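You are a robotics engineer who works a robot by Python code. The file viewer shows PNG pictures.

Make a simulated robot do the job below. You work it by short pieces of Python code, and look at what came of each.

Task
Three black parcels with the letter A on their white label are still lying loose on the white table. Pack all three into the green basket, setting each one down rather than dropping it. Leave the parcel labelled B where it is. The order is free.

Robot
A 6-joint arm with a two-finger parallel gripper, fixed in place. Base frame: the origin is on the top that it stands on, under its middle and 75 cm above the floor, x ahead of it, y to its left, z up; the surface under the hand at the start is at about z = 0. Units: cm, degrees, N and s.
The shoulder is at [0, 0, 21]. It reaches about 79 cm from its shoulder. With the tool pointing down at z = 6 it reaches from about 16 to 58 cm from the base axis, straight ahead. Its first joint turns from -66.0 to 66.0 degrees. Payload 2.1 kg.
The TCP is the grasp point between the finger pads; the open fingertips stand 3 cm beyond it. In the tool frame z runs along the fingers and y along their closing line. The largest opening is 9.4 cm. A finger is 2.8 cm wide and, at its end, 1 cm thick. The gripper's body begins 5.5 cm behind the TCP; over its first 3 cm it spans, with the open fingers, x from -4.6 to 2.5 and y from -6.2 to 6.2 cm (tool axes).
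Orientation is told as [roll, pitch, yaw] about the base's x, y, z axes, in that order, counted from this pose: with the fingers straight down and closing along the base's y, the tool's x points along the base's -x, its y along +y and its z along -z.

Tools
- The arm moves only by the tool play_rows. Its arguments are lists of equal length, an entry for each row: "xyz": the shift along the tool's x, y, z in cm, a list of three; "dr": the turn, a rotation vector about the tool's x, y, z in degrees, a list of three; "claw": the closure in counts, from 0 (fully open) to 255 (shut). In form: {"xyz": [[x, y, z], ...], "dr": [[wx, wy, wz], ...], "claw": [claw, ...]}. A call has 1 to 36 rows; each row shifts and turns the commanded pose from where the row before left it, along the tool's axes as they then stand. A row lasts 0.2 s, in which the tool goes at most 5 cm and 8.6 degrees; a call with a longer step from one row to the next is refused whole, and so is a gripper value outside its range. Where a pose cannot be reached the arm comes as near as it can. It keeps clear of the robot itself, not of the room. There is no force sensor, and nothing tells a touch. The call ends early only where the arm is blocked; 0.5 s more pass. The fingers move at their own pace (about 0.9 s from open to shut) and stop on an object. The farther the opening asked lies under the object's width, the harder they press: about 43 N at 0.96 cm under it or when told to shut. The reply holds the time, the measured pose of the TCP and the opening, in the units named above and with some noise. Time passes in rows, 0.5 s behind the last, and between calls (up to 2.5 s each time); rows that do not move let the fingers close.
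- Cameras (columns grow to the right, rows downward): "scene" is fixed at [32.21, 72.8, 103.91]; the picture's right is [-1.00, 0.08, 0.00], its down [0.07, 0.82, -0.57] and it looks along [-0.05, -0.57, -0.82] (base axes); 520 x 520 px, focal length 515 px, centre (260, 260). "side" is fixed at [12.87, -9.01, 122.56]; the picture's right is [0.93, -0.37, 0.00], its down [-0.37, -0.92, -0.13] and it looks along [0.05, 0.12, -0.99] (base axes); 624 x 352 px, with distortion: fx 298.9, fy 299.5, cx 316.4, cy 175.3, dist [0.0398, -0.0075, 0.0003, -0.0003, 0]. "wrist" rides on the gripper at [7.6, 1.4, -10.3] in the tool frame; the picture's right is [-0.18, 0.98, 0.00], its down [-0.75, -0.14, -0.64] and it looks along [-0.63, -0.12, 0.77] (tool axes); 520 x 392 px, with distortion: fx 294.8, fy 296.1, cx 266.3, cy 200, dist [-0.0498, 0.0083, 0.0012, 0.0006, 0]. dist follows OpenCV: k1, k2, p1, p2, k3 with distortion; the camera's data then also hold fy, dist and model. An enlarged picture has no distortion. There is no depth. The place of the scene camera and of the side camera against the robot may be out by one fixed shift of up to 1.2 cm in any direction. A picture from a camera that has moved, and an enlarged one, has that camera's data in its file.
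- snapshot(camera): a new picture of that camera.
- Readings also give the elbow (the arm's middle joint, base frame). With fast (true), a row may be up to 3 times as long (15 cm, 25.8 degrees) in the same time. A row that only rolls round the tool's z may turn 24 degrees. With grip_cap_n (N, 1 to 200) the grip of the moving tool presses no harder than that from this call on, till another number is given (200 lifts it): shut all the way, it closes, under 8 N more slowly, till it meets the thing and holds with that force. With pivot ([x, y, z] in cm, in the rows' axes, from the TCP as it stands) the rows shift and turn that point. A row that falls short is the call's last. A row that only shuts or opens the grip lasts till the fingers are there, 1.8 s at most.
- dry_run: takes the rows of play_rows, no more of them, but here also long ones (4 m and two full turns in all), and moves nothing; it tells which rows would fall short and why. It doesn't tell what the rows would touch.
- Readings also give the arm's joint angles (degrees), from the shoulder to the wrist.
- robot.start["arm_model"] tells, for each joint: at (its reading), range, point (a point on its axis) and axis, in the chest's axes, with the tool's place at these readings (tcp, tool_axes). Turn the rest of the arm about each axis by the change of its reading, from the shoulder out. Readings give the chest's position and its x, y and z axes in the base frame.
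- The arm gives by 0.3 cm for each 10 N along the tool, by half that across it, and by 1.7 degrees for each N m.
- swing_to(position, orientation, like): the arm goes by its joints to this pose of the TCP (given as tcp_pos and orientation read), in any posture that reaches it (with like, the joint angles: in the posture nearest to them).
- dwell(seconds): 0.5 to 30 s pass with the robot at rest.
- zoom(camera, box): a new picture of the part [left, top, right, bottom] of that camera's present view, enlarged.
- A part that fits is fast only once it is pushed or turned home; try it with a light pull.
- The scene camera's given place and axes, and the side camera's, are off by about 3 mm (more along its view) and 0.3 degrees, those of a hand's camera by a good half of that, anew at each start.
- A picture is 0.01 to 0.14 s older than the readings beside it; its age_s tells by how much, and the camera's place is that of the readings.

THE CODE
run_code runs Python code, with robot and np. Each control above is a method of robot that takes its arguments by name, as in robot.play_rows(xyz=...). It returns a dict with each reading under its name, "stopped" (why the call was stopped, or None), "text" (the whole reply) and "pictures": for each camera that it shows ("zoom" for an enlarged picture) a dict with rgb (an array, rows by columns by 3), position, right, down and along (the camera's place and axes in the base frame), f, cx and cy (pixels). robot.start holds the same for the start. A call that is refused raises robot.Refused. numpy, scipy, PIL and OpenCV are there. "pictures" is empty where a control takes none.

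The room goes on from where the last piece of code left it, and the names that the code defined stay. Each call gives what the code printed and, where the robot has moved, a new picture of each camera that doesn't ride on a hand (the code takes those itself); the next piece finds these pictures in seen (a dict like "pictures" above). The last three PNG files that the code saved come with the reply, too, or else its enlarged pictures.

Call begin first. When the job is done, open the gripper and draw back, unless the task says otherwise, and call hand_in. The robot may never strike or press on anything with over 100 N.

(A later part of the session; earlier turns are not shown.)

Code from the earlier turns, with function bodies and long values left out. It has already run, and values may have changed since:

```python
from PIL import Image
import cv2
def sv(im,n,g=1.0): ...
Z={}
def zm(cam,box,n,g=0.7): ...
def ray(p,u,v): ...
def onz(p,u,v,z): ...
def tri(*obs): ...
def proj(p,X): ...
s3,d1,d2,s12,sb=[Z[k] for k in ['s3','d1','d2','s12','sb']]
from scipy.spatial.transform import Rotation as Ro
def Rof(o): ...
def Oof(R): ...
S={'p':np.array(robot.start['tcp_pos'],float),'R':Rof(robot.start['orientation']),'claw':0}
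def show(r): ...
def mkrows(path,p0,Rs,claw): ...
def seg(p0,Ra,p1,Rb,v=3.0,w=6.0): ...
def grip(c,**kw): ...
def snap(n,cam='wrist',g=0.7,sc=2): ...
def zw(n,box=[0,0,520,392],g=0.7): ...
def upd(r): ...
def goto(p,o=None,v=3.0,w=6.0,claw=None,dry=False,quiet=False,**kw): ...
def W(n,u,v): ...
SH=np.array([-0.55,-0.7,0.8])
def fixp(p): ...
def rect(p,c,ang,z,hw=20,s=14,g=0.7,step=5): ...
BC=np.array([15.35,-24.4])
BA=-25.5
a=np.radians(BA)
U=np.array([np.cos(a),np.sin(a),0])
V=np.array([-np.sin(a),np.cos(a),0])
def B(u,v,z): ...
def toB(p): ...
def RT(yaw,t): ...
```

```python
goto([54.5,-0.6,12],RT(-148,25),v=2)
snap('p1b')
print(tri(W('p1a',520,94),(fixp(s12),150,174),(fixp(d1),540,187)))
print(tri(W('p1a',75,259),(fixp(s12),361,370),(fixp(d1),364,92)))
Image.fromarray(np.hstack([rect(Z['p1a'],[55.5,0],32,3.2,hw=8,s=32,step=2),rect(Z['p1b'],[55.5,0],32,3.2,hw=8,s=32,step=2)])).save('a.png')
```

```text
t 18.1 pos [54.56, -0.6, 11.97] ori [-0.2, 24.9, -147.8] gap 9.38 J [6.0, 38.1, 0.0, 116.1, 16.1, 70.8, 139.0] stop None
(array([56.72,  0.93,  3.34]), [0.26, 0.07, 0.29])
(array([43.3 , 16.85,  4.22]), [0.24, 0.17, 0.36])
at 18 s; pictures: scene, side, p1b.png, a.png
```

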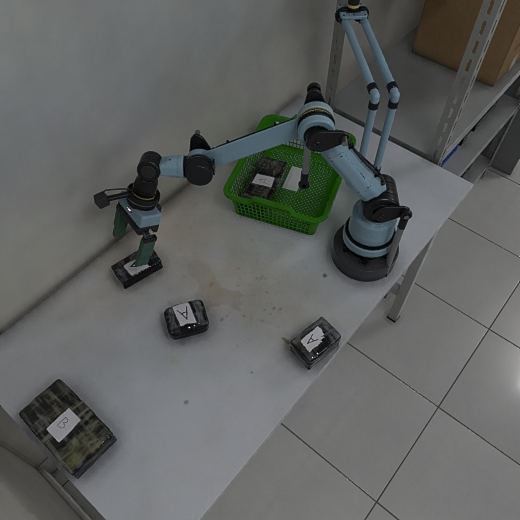

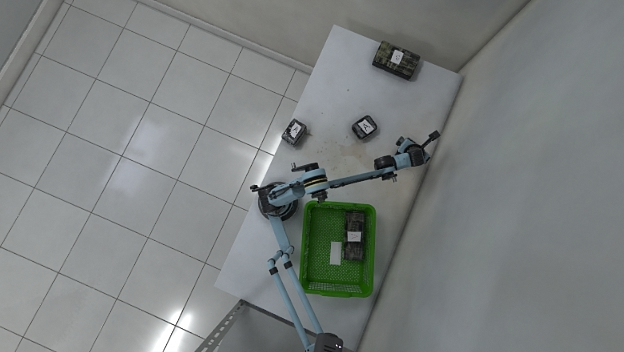

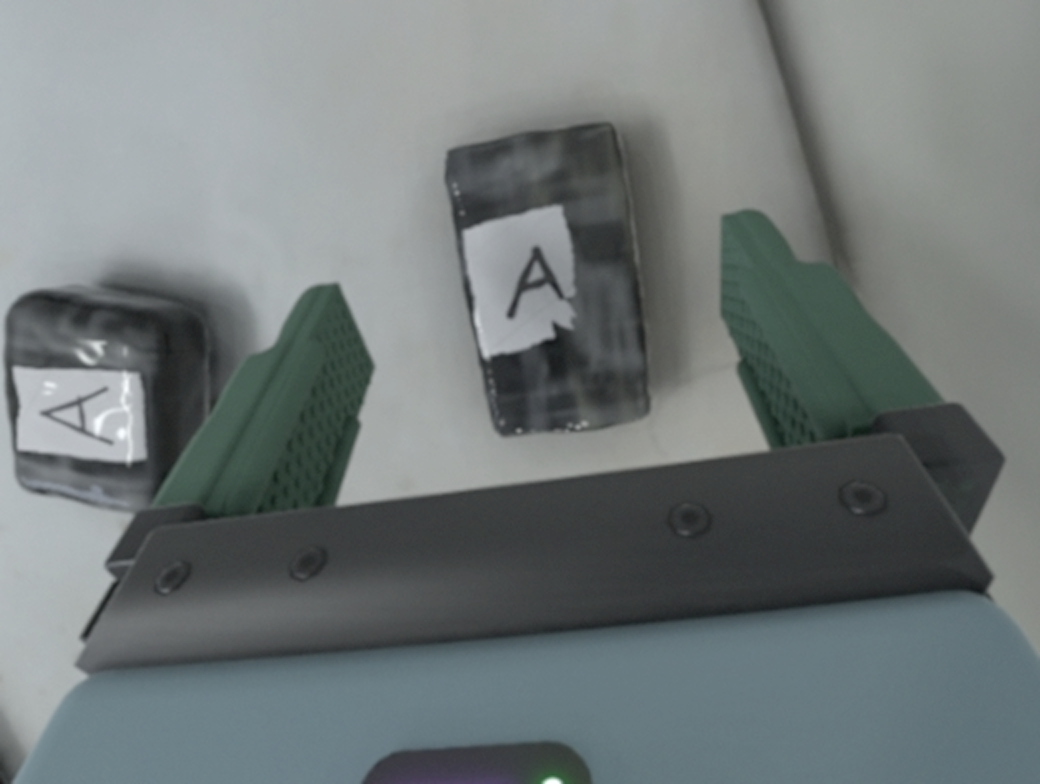

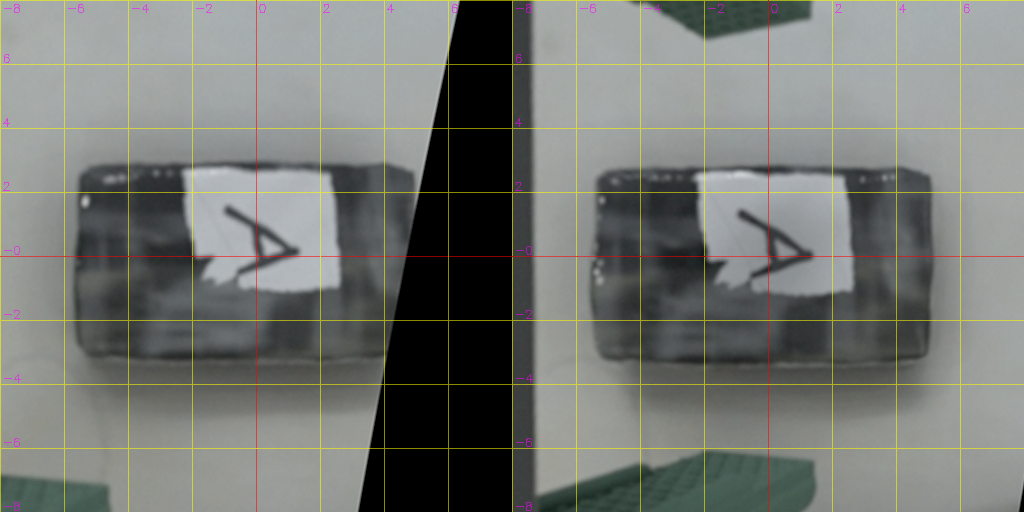

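```python
def L(c,ang,u,v,z):
    a=np.radians(ang);return np.array([c[0]+u*np.cos(a)-v*np.sin(a),c[1]+u*np.sin(a)+v*np.cos(a),z])
g1=L([55.5,0],32,-1.5,-0.25,3.8);R1=RT(-148.2,25)
goto(g1+[0,0,4],R1,v=2)
goto(g1,R1,v=1)
snap('p1c');zm('scene',[95,210,185,300],'z');
```

```text
t 19.4 pos [54.38, -1.01, 7.94] ori [0.0, 24.9, -148.3] gap 9.38 J [6.6, 42.4, 0.0, 123.4, 16.2, 70.8, 138.9] stop None
t 21.0 pos [54.2, -1.0, 3.9] ori [0.0, 24.9, -148.3] gap 9.38 J [6.4, 47.8, 0.0, 130.2, 16.1, 70.7, 139.0] stop None
z (520, 520, 3) {'position': array([ 32.21,  72.8 , 103.91]), 'right': array([-0.9966,  0.0829,  0.    ]), 'down': array([ 0.068 ,  0.8171, -0.5724]), 'along': array([-0.0475, -0.5705, -0.82  ]), 'f': 2976.0, 'cx': 953.3, 'cy': 288.9, 'age_s': 0.056}
at 21 s; pictures: scene, side, p1c.png, z.png
```

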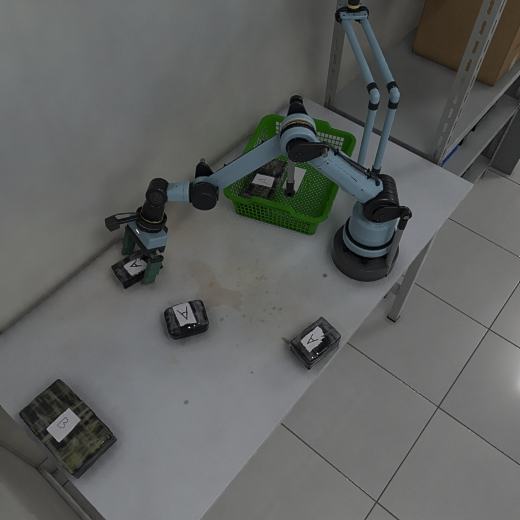

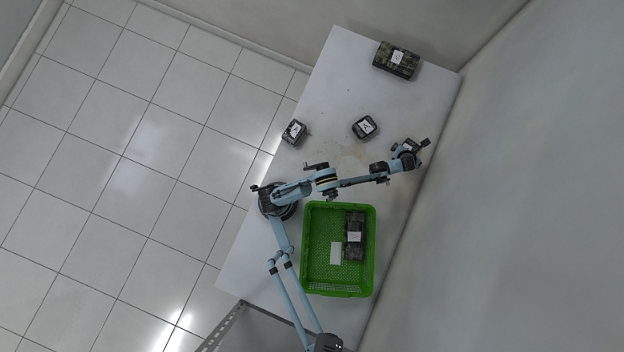

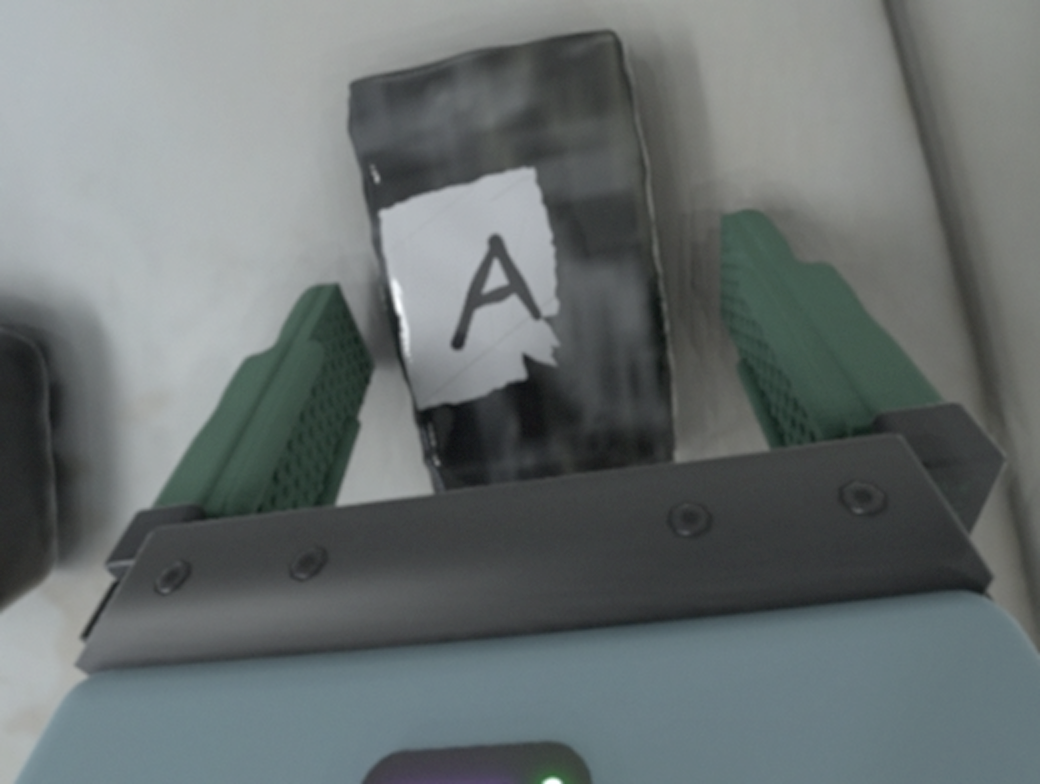

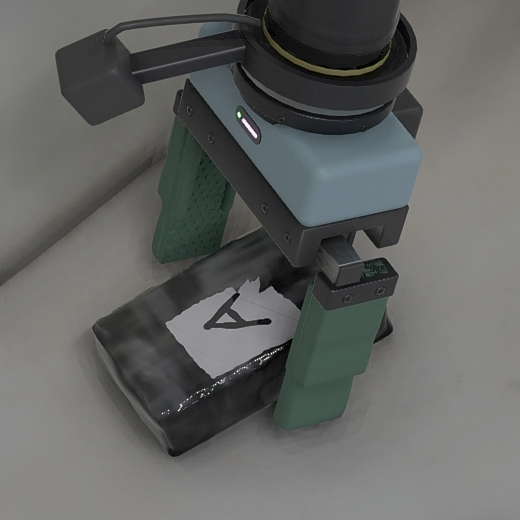

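```python
print('A apex',tri(W('p1a',520,94),W('p1b',537,248),W('p1c',495,238)))
r=grip(255,grip_cap_n=25)
r=robot.dwell(seconds=0.5);upd(r);show(r)
zg1=S['mp'][2];Rg1=S['mR'].copy()
snap('p1d')
goto(g1+[0,0,5],R1,v=1.2)
snap('p1e');zm('scene',[95,200,185,290],'z');
```

```text
A apex (array([56.56,  0.78,  3.27]), [0.03, 0.13, 0.13])
t 22.7 pos [54.19, -0.99, 3.9] ori [-0.2, 24.9, -148.3] gap 6.88 J [6.4, 47.8, 0.0, 130.2, 16.2, 70.8, 139.0] stop None
t 23.2 pos [54.25, -0.98, 3.99] ori [-0.4, 25.0, -148.5] gap 6.75 J [6.5, 47.4, 0.0, 129.9, 16.4, 70.8, 139.1] stop None
t 25.0 pos [54.3, -0.69, 8.78] ori [0.2, 25.0, -148.2] gap 6.74 J [6.2, 40.9, 0.0, 122.3, 15.9, 70.5, 139.2] stop None
z (520, 520, 3) {'position': array([ 32.21,  72.8 , 103.91]), 'right': array([-0.9966,  0.0829,  0.    ]), 'down': array([ 0.068 ,  0.8171, -0.5724]), 'along': array([-0.0475, -0.5705, -0.82  ]), 'f': 2976.0, 'cx': 953.3, 'cy': 346.7, 'age_s': 0.11}
at 25 s; pictures: scene, side, p1d.png, p1e.png, z.png
```

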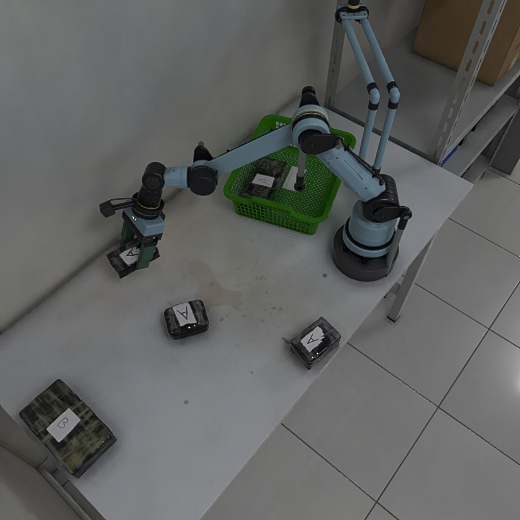

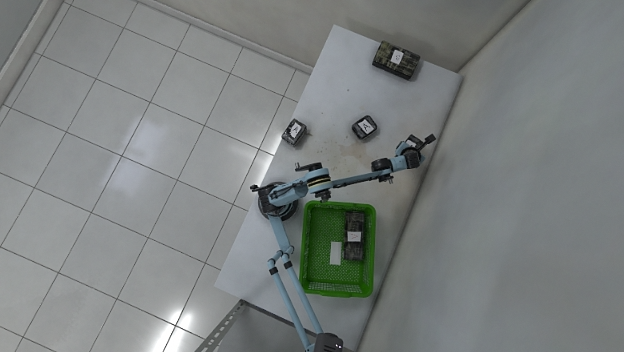

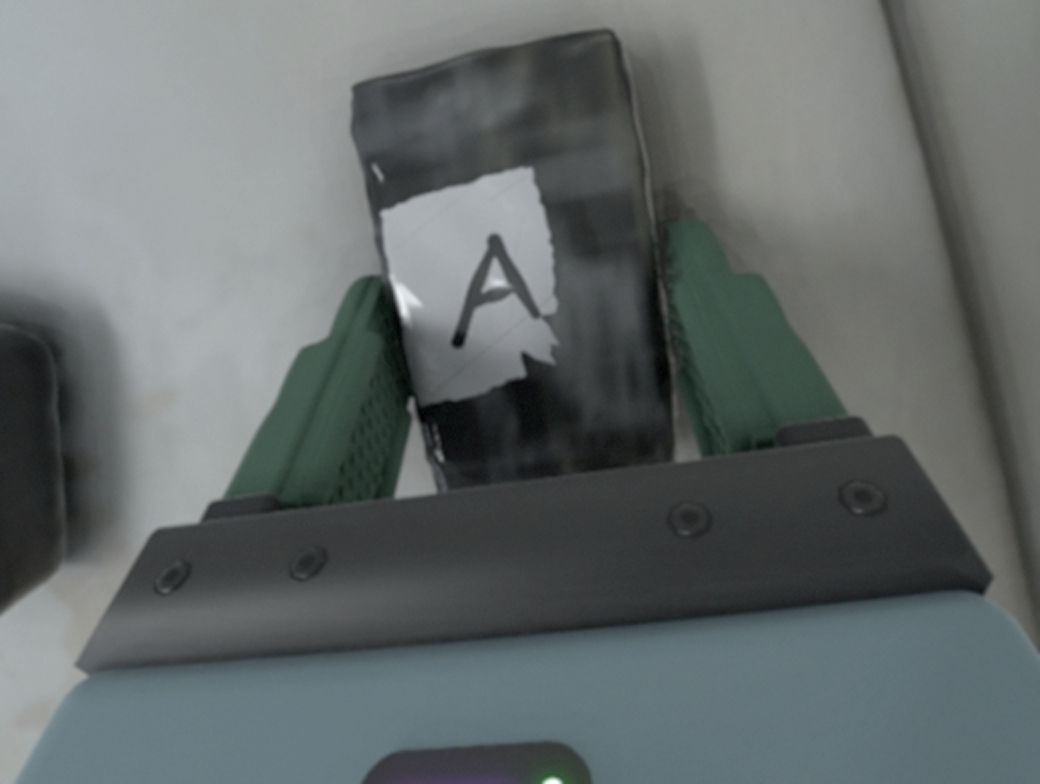

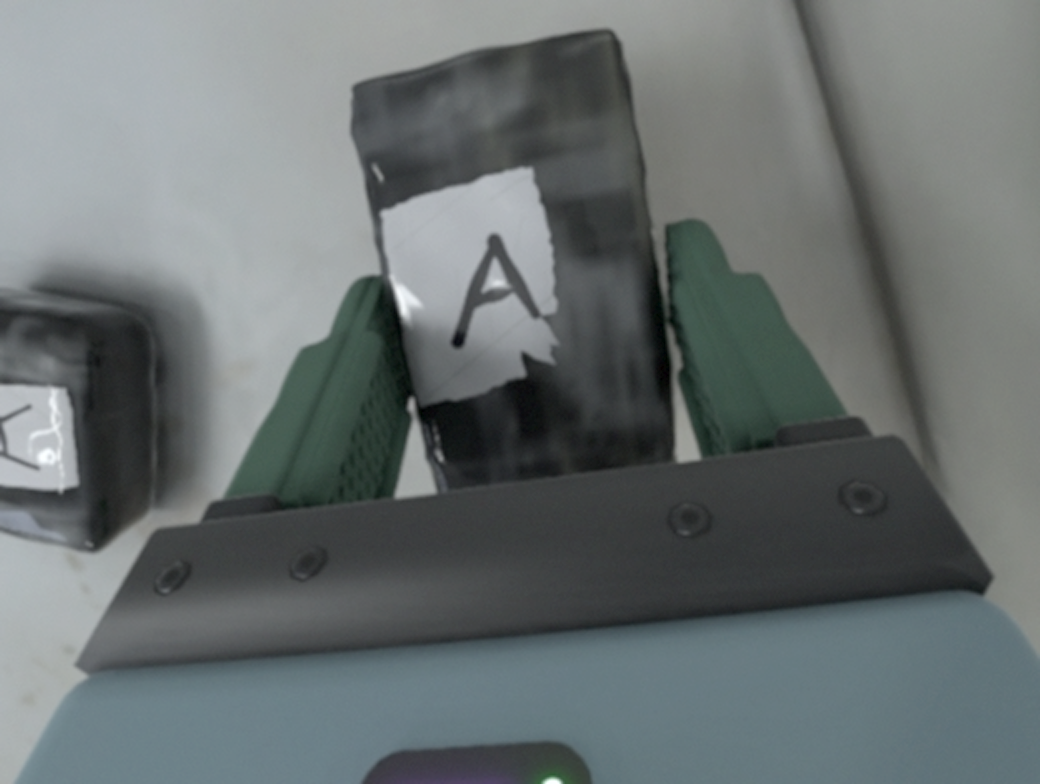

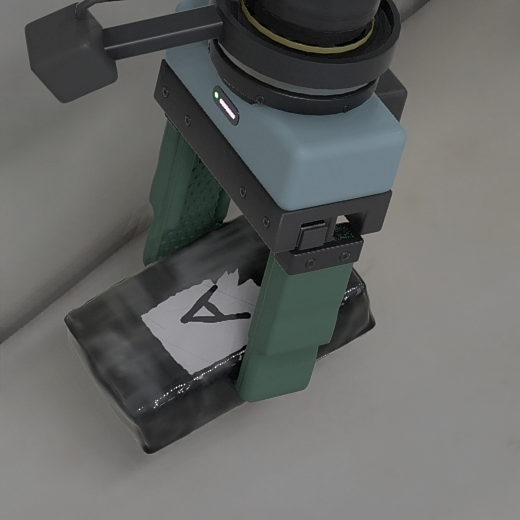

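```python
goto([50,-3,20],R1,v=2.5)
snap('p1f')
zm('scene',[150,285,220,355],'s2');zm('side',[335,108,395,146],'d22');zm('side',[265,112,325,150],'d33')
c2=[43.4,16.0];c3=[15.9,24.2]
rows=[]
for z in (0.3,4.3):
    rows.append(np.hstack([rect(p,c2,14,z,hw=7,s=26,step=1,g=0.55) for p in (fixp(Z['s2']),fixp(Z['d22']),Z['p1a'])]))
Image.fromarray(np.vstack(rows)).save('a.png')
rows=[]
for z in (0.3,5.4):
    rows.append(np.hstack([rect(p,c3,35,z,hw=7,s=26,step=1,g=0.55) for p in (fixp(Z['s3']),fixp(Z['d33']))]))
Image.fromarray(np.vstack(rows)).save('b.png')
```

```text
t 26.8 pos [49.99, -3.05, 20.03] ori [0.2, 25.0, -148.2] gap 6.74 J [9.6, 21.9, 0.0, 104.8, 17.0, 71.5, 135.8] stop None
s2 (520, 520, 3) {'position': array([ 32.21,  72.8 , 103.91]), 'right': array([-0.9966,  0.0829,  0.    ]), 'down': array([ 0.068 ,  0.8171, -0.5724]), 'along': array([-0.0475, -0.5705, -0.82  ]), 'f': 3826.2, 'cx': 817.1, 'cy': -185.7, 'age_s': 0.046}
d22 (350, 624, 3) {'position': array([ 12.87,  -9.01, 122.56]), 'right': array([ 0.9297, -0.3684,  0.    ]), 'down': array([-0.3654, -0.9222, -0.1264]), 'along': array([ 0.0466,  0.1175, -0.992 ]), 'f': 2764.5, 'cx': -136.4, 'cy': 619.9, 'age_s': 0.062}
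d33 (350, 624, 3) {'position': array([ 12.87,  -9.01, 122.56]), 'right': array([ 0.9297, -0.3684,  0.    ]), 'down': array([-0.3654, -0.9222, -0.1264]), 'along': array([ 0.0466,  0.1175, -0.992 ]), 'f': 2764.5, 'cx': 509.5, 'cy': 583.1, 'age_s': 0.062}
at 27 s; pictures: scene, side, d33.png, a.png, b.png
```

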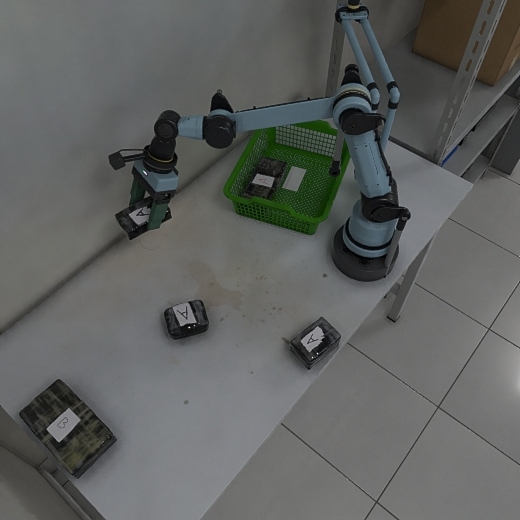

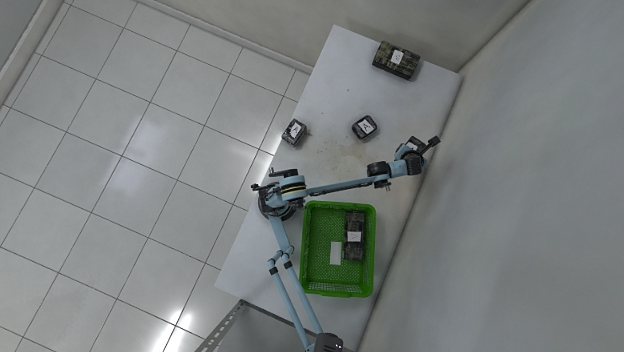

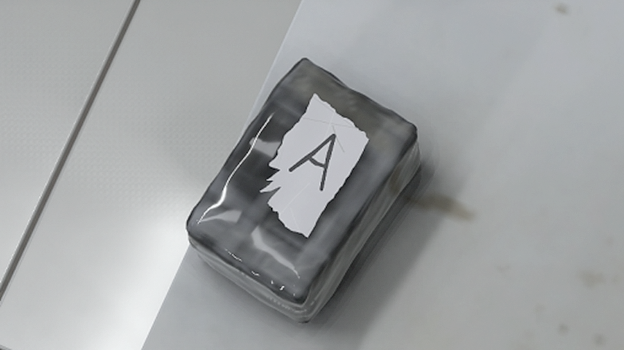

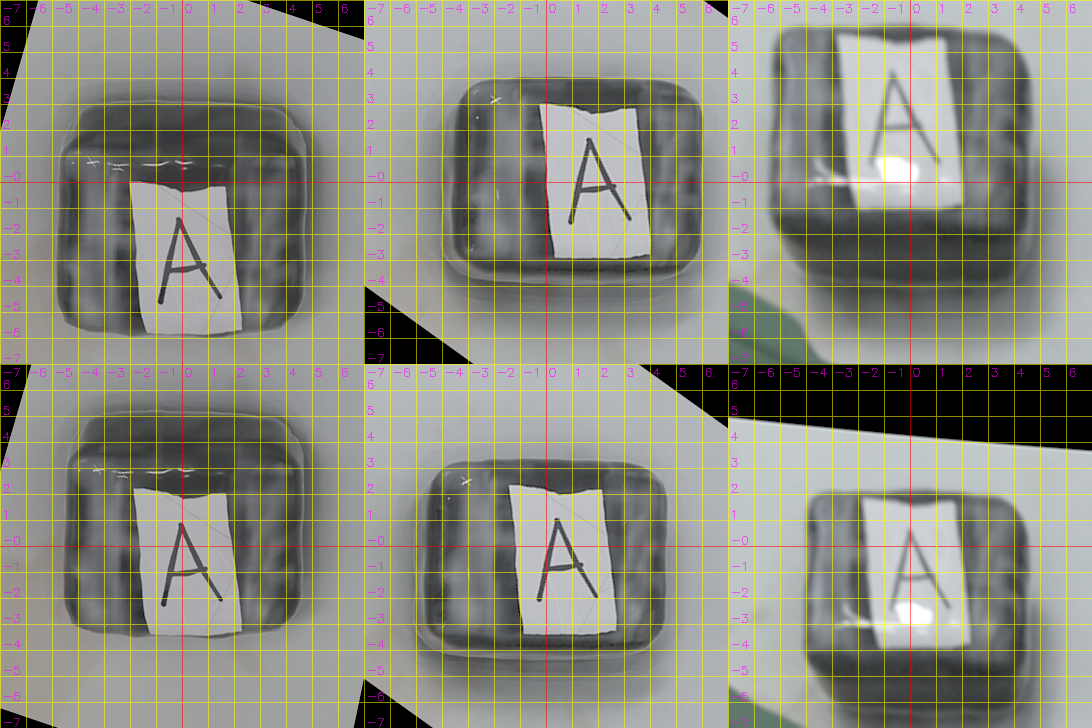

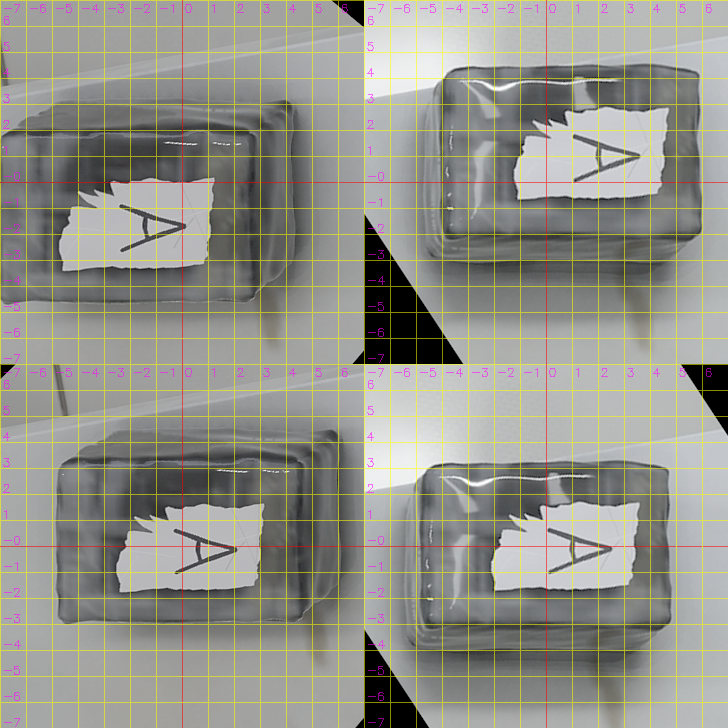

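```python
for u in (-1.6,-2,-2.4):
    goto(B(u,-8.75,4.3),RT(BA,25),dry=True)
goto([30,-11,22],RT(-90,25),v=2.5,w=6)
goto(B(-1.6,-8.0,18),RT(BA,25),v=2.5,w=6)
snap('p1g');zm('scene',[210,90,370,250],'z');
```

```text
every row is in reach
every row is in reach
would fall short: row 1 (row 1: joint 1 at its end (1 is at the shoulder); short by 0.7 cm and 1.0 degrees; no clear posture reaches the last pose from here; it does with the tool turned by [-12.0, 6.0, 6.0] degrees about the base axes)
t 29.5 pos [29.96, -10.87, 22.12] ori [0.3, 25.2, -89.8] gap 6.74 J [32.9, 2.9, 0.0, 104.2, 21.6, 103.2, 59.5] stop None
t 32.7 pos [10.36, -30.85, 18.01] ori [0.2, 25.0, -25.7] gap 6.77 J [62.7, 13.2, 0.0, 112.6, -15.5, 109.9, -39.8] stop None
z (520, 520, 3) {'position': array([ 32.21,  72.8 , 103.91]), 'right': array([-0.9966,  0.0829,  0.    ]), 'down': array([ 0.068 ,  0.8171, -0.5724]), 'along': array([-0.0475, -0.5705, -0.82  ]), 'f': 1674.0, 'cx': 162.5, 'cy': 552.5, 'age_s': 0.085}
at 33 s; pictures: scene, side, p1g.png, z.png
```

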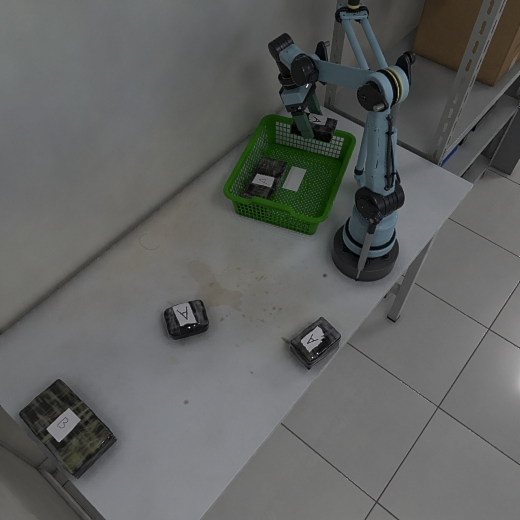

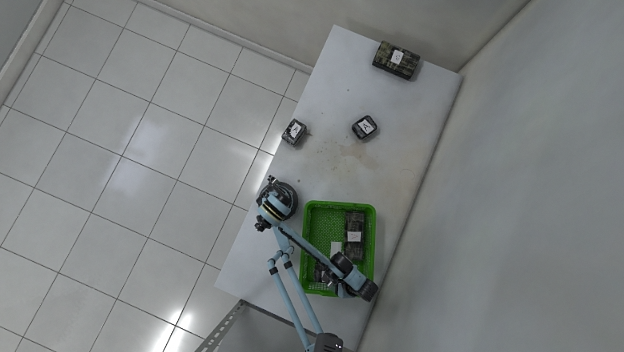

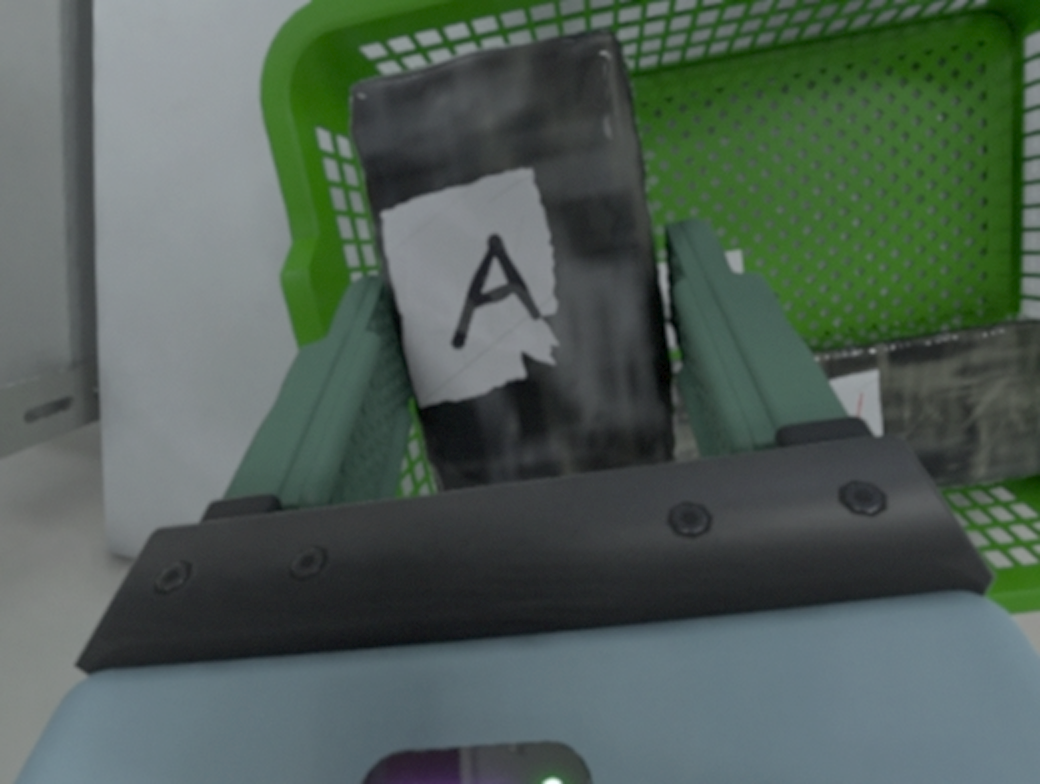

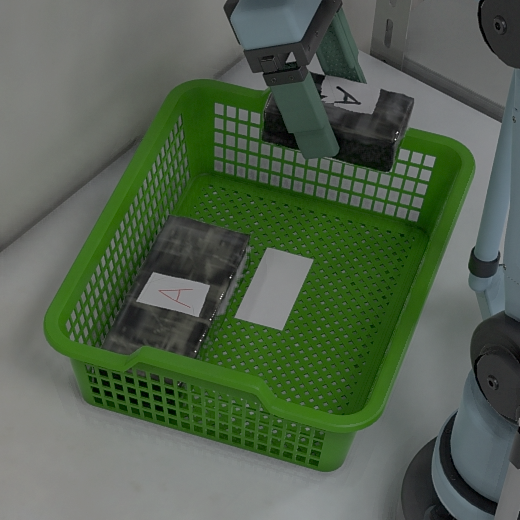

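```python
Rp=RT(BA,25)
goto(B(-1.8,-8.4,13),Rp,v=1.5)
goto(B(-1.85,-8.5,8.6),Rp,v=1.2)
print(toB(S['mp']))
snap('p1h');zm('scene',[260,105,360,205],'z');zm('side',[295,245,385,300],'z2');
```

```text
t 34.4 pos [10.08, -31.18, 12.98] ori [0.2, 25.0, -25.8] gap 6.77 J [63.3, 19.1, 0.0, 123.6, -15.7, 109.7, -40.3] stop None
t 36.0 pos [9.95, -31.09, 8.64] ori [0.2, 25.0, -25.8] gap 6.77 J [63.6, 25.5, 0.0, 133.5, -15.8, 109.6, -40.6] stop None
[-1.99 -8.36  8.64]
z (520, 520, 3) {'position': array([ 32.21,  72.8 , 103.91]), 'right': array([-0.9966,  0.0829,  0.    ]), 'down': array([ 0.068 ,  0.8171, -0.5724]), 'along': array([-0.0475, -0.5705, -0.82  ]), 'f': 2678.4, 'cx': 0.0, 'cy': 806.0, 'age_s': 0.056}
z2 (350, 624, 3) {'position': array([ 12.87,  -9.01, 122.56]), 'right': array([ 0.9297, -0.3684,  0.    ]), 'down': array([-0.3654, -0.9222, -0.1264]), 'along': array([ 0.0466,  0.1175, -0.992 ]), 'f': 1928.2, 'cx': 160.4, 'cy': -447.0, 'age_s': 0.072}
at 36 s; pictures: scene, side, p1h.png, z.png, z2.png
```

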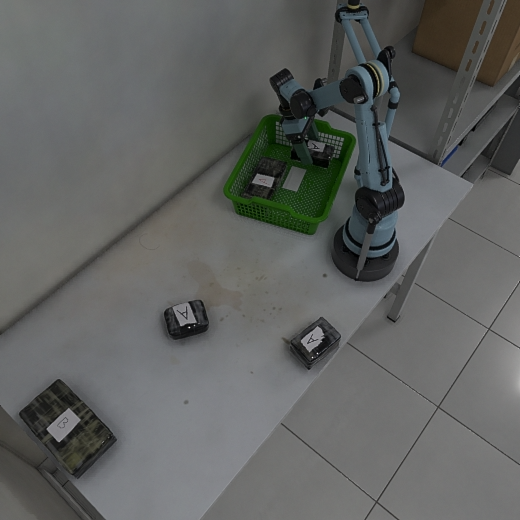

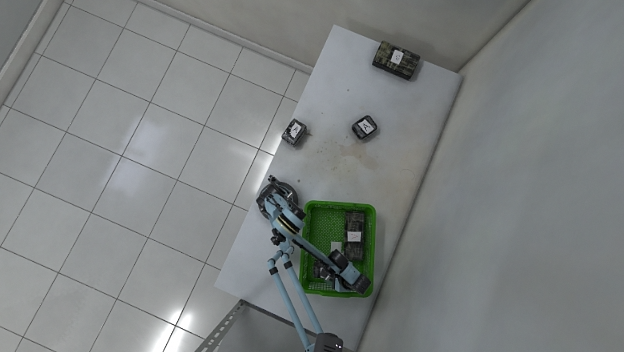

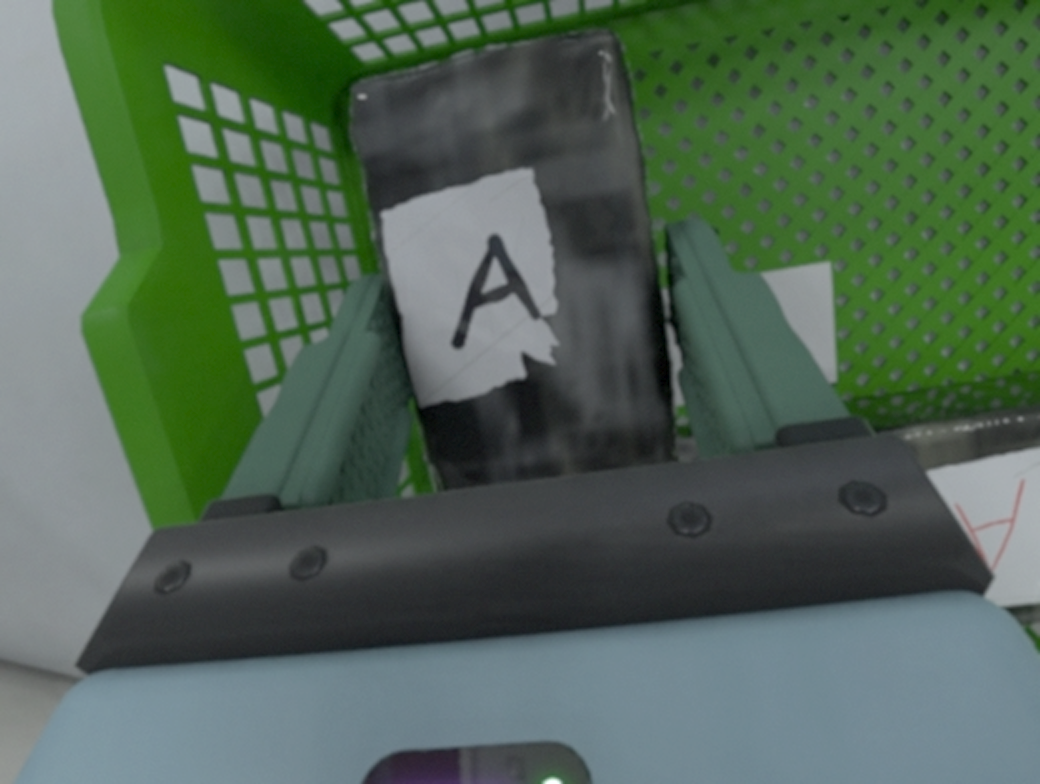

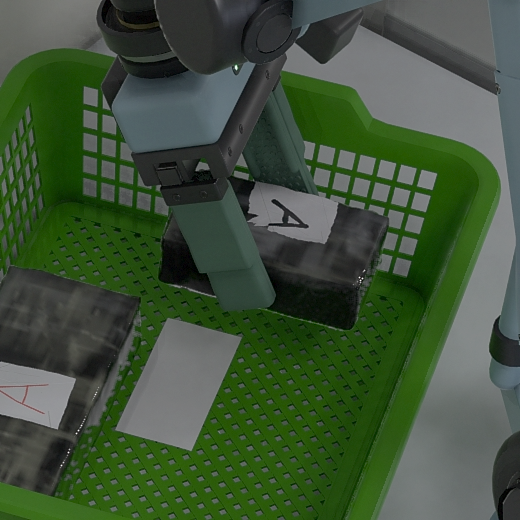

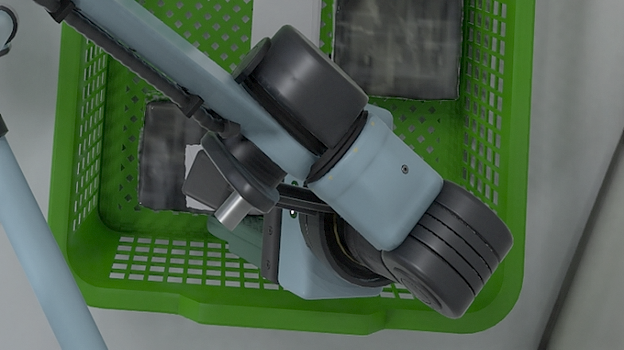

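```python
X,e=tri(W('p1h',165,65),W('p1g',317,128));print('window top corner',toB(X),e)
X,e=tri(W('p1h',831,262),W('p1g',740,251),W('w3',546,56),W('w2',536,251),W('w1',510,240));print('slip',toB(X),e)
X,e=tri(W('p1h',165,65),W('w1',462,479));print('window top corner',toB(X),e)
X,e=tri(W('p1h',327,128),W('w1',470,416),W('w2',478,474));print('window bottom corner',toB(X),e)
zz=fixp(Z['z'])
X,e=tri(W('p1h',165,65),(zz,437,172));print('window top corner',toB(X),e)
X,e=tri(W('p1h',327,128),(zz,407,277));print('window bottom corner',toB(X),e)
X,e=tri(W('p1h',83,315),(zz,354,90));print('handle',toB(X),e)
# gripper body half width from the wrist picture
p=Z['p1h']
for q in [(78,665),(992,578),(157,529),(901,435)]:
    o,d=ray(*W('p1h',*q));o=S['mR'].T@(o-S['mp']);d=S['mR'].T@d;print((o+d*(2.0-o[0])/d[0]).round(2),(o+d*(2.5-o[0])/d[0]).round(2))
```

```text
window top corner [ -9.91 -15.5    7.75] [0.03, 0.03]
slip [-2.38  1.21  0.07] [0.13, 0.01, 0.14, 0.06, 0.08]
window top corner [-10.14 -15.82   7.21] [0.01, 0.01]
window bottom corner [ -9.74 -14.85   0.53] [0.04, 0.13, 0.12]
window top corner [ -9.96 -15.51   7.78] [0.05, 0.05]
window bottom corner [ -9.55 -14.68   0.91] [0.07, 0.07]
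handle [ -4.91 -16.02  11.42] [0.03, 0.03]
[ 2.   -5.31 -6.99] [ 2.5  -4.73 -7.27]
[ 2.    4.76 -6.97] [ 2.5   4.45 -7.25]
[ 2.   -5.32 -4.98] [ 2.5  -4.74 -5.44]
[ 2.    4.81 -4.95] [ 2.5   4.49 -5.41]
at 36 s; pictures: none, as the robot has not moved
```

```python
goto(B(-1.7,-8.75,7.5),Rp,v=0.8);print(toB(S['mp']))
goto(B(-1.7,-8.75,4.9),Rp,v=0.8);print(toB(S['mp']))
snap('p1i')
goto(B(-1.7,-8.75,4.1),Rp,v=0.3);print(toB(S['mp']))
snap('p1j');zm('scene',[260,105,360,205],'z');
```

```text
t 36.8 pos [10.08, -31.57, 7.7] ori [0.2, 25.0, -25.8] gap 6.77 J [63.5, 27.8, 0.0, 135.3, -15.8, 109.7, -40.6] stop None
[-1.67 -8.74  7.7 ]
t 38.5 pos [9.93, -31.31, 5.01] ori [0.2, 25.0, -25.8] gap 6.77 J [63.7, 32.2, 0.0, 140.8, -15.9, 109.6, -40.7] stop None
[-1.92 -8.57  5.01]
t 39.9 pos [10.06, -31.6, 4.46] ori [-0.6, 25.0, -25.7] gap 6.77 J [63.2, 33.4, 0.0, 142.1, -16.3, 109.3, -40.3] stop None
[-1.67 -8.78  4.46]
z (520, 520, 3) {'position': array([ 32.21,  72.8 , 103.91]), 'right': array([-0.9966,  0.0829,  0.    ]), 'down': array([ 0.068 ,  0.8171, -0.5724]), 'along': array([-0.0475, -0.5705, -0.82  ]), 'f': 2678.4, 'cx': 0.0, 'cy': 806.0, 'age_s': 0.093}
at 40 s; pictures: scene, side, p1i.png, p1j.png, z.png
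```

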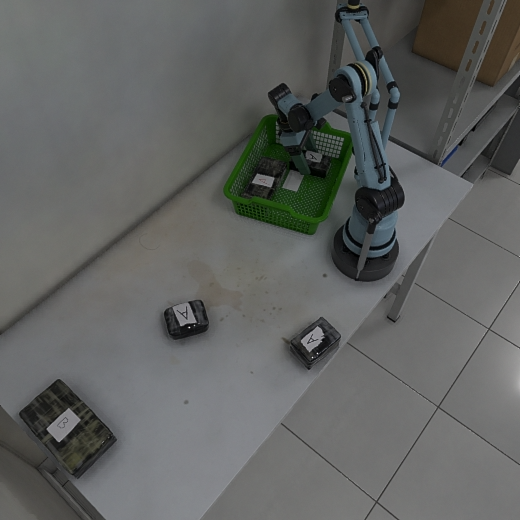

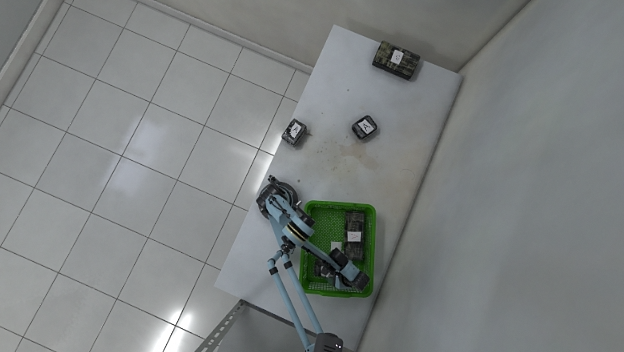

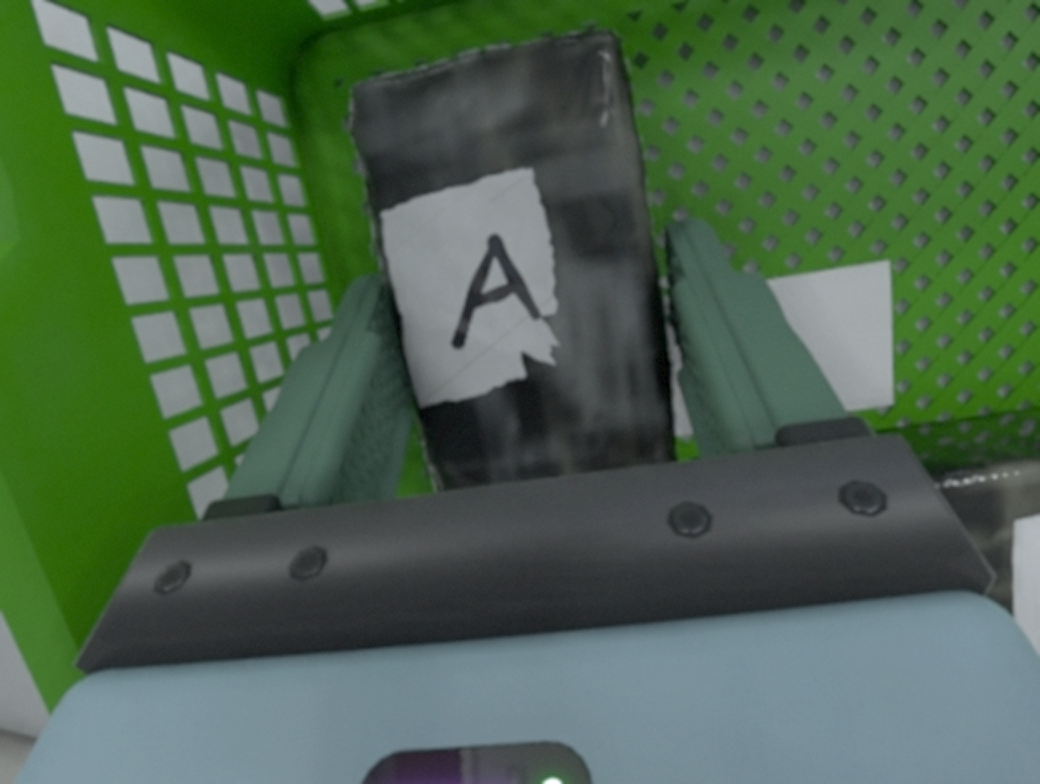

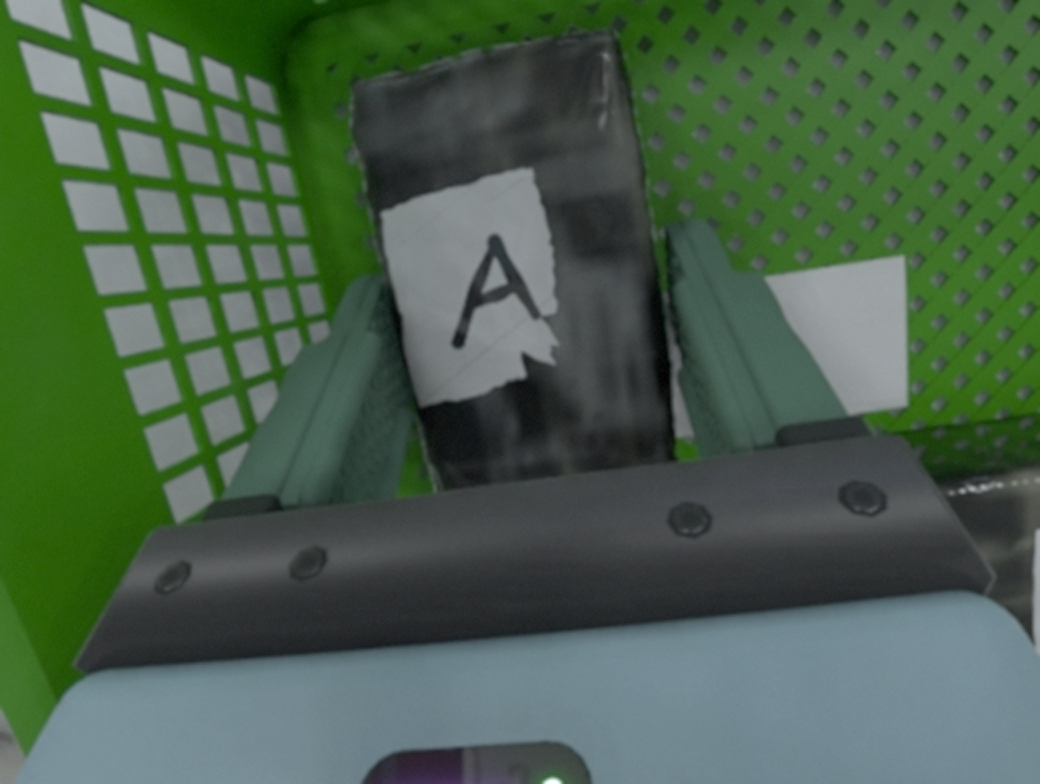

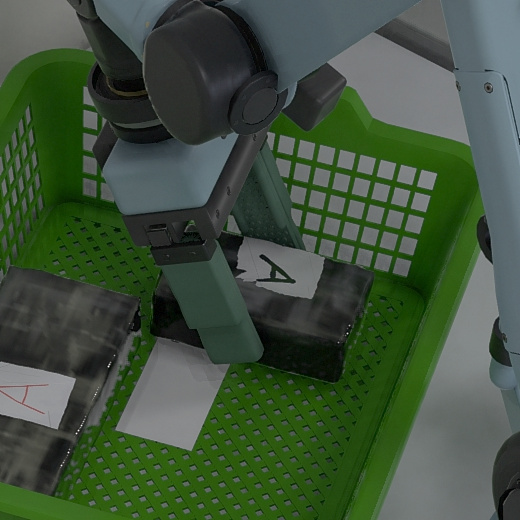

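```python
goto(B(-1.7,-8.75,4.25),Rp,v=0.3)
grip(45)
r=robot.dwell(seconds=0.5);upd(r);show(r)
snap('p1k')
if r['finger_gap']>7.4:
    goto(B(-1.6,-8.7,9),Rp,v=1)
    goto(B(-1.0,-7.5,19),Rp,v=2)
    snap('p1l');zm('scene',[210,100,370,260],'z')
```

```text
t 40.3 pos [10.06, -31.57, 4.47] ori [-0.6, 25.0, -25.6] gap 6.77 J [63.1, 33.3, 0.0, 142.1, -16.3, 109.3, -40.5] stop None
t 41.5 pos [10.17, -31.47, 4.25] ori [0.1, 25.2, -25.3] gap 7.73 J [63.3, 33.8, 0.0, 142.2, -16.1, 109.7, -40.8] stop None
t 42.0 pos [10.17, -31.47, 4.25] ori [0.0, 25.2, -25.3] gap 7.73 J [63.3, 33.8, 0.0, 142.2, -16.1, 109.7, -40.8] stop None
t 43.7 pos [10.07, -31.64, 8.92] ori [0.0, 25.2, -25.3] gap 7.73 J [63.2, 25.6, 0.0, 132.2, -16.1, 109.7, -40.8] stop None
t 45.7 pos [11.33, -30.59, 19.21] ori [0.1, 25.2, -25.3] gap 7.73 J [61.2, 12.7, 0.0, 109.8, -15.4, 110.2, -38.7] stop None
z (520, 520, 3) {'position': array([ 32.21,  72.8 , 103.91]), 'right': array([-0.9966,  0.0829,  0.    ]), 'down': array([ 0.068 ,  0.8171, -0.5724]), 'along': array([-0.0475, -0.5705, -0.82  ]), 'f': 1674.0, 'cx': 162.5, 'cy': 520.0, 'age_s': 0.099}
at 46 s; pictures: scene, side, p1k.png, p1l.png, z.png
```

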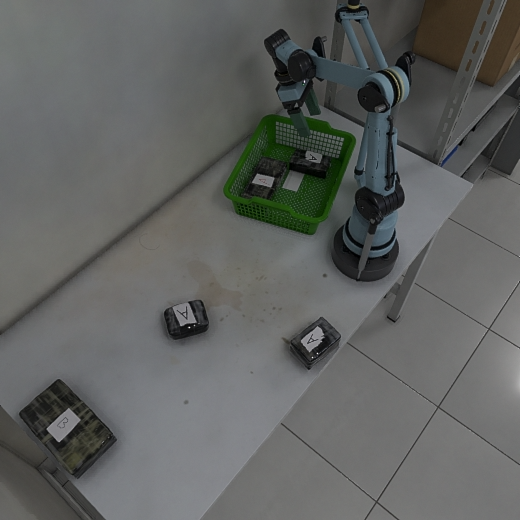

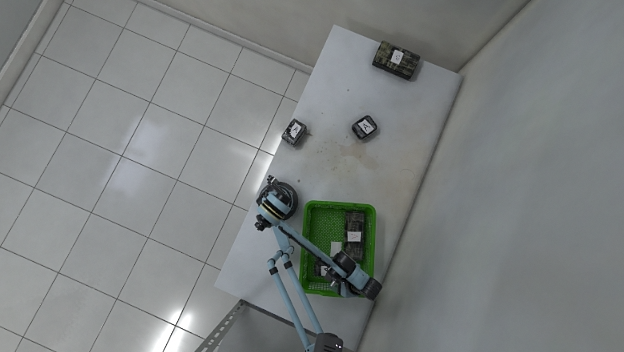

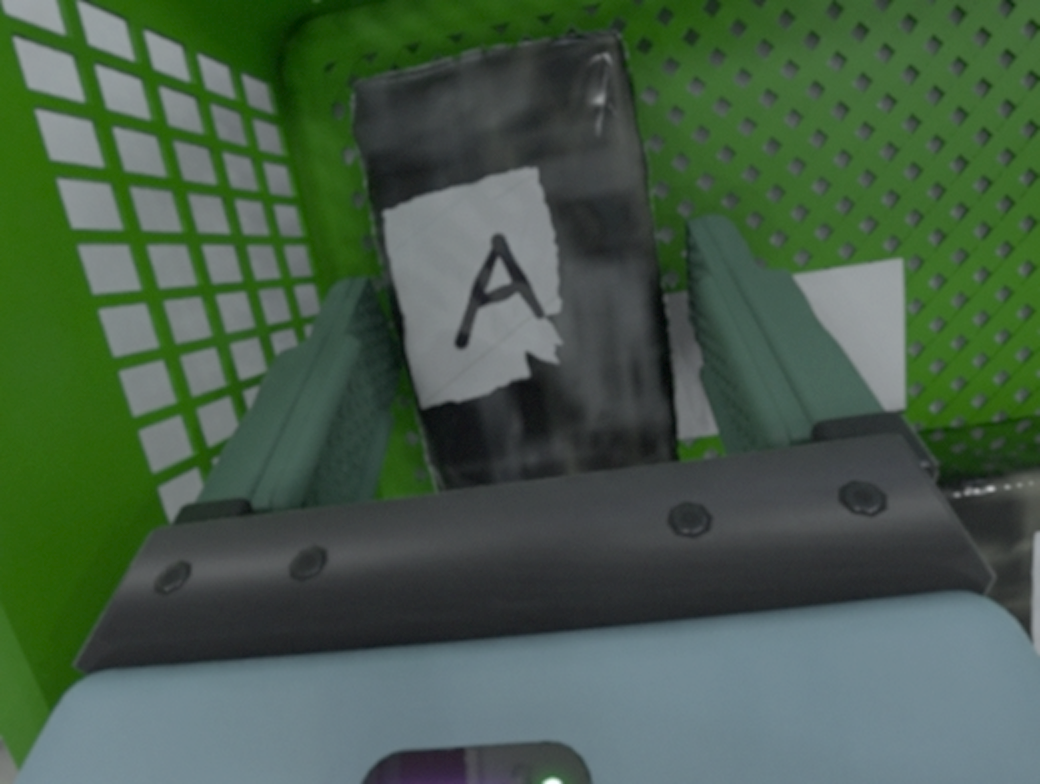

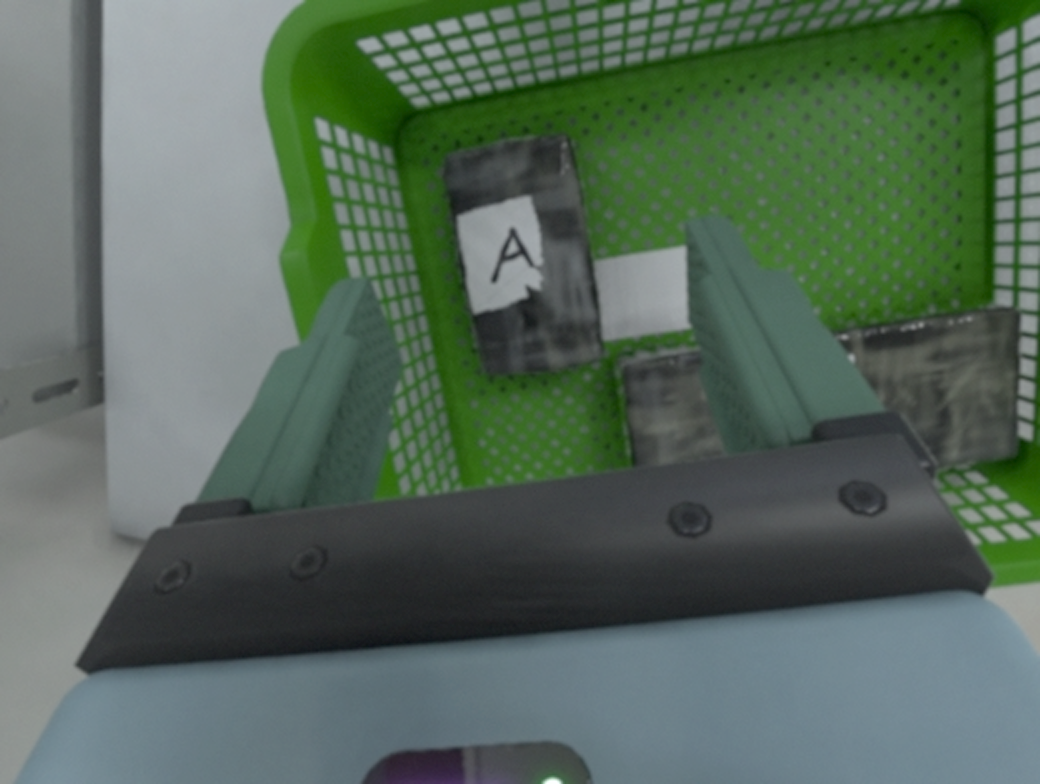

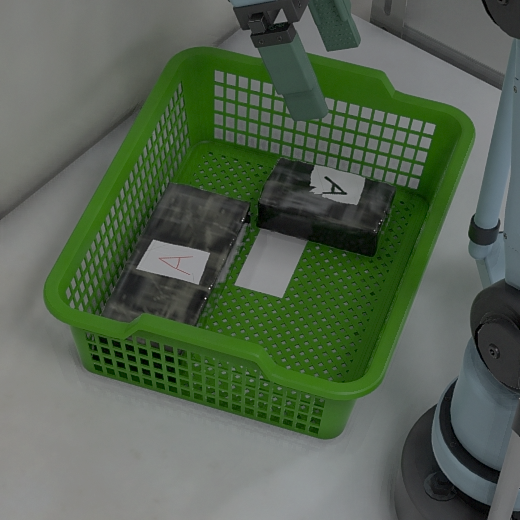

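```python
goto([22,-18,23],RT(-20,10),v=3,claw=0)
goto([40.5,15,18],RT(14,0),v=3.5)
snap('p2a')
goto([43.4,15.8,11.5],RT(14,0),v=2)
snap('p2b')
Image.fromarray(np.hstack([rect(Z['p2a'],c2,14,4.3,hw=8,s=32,step=2),rect(Z['p2b'],c2,14,4.3,hw=8,s=32,step=2)])).save('a.png')
```

```text
t 47.8 pos [22.12, -17.89, 23.13] ori [0.1, 9.8, -19.9] gap 9.38 J [37.1, -7.4, 0.0, 97.6, -2.8, 99.4, -17.3] stop None
t 51.1 pos [40.58, 15.25, 17.93] ori [0.0, 0.1, 14.2] gap 9.38 J [-20.5, 21.8, 0.0, 105.7, -0.1, 90.1, 6.3] stop None
t 52.6 pos [43.33, 16.03, 11.44] ori [-0.2, 0.1, 14.0] gap 9.38 J [-20.3, 33.3, 0.0, 115.7, -0.1, 90.1, 6.3] stop None
at 53 s; pictures: scene, side, p2a.png, p2b.png, a.png
```

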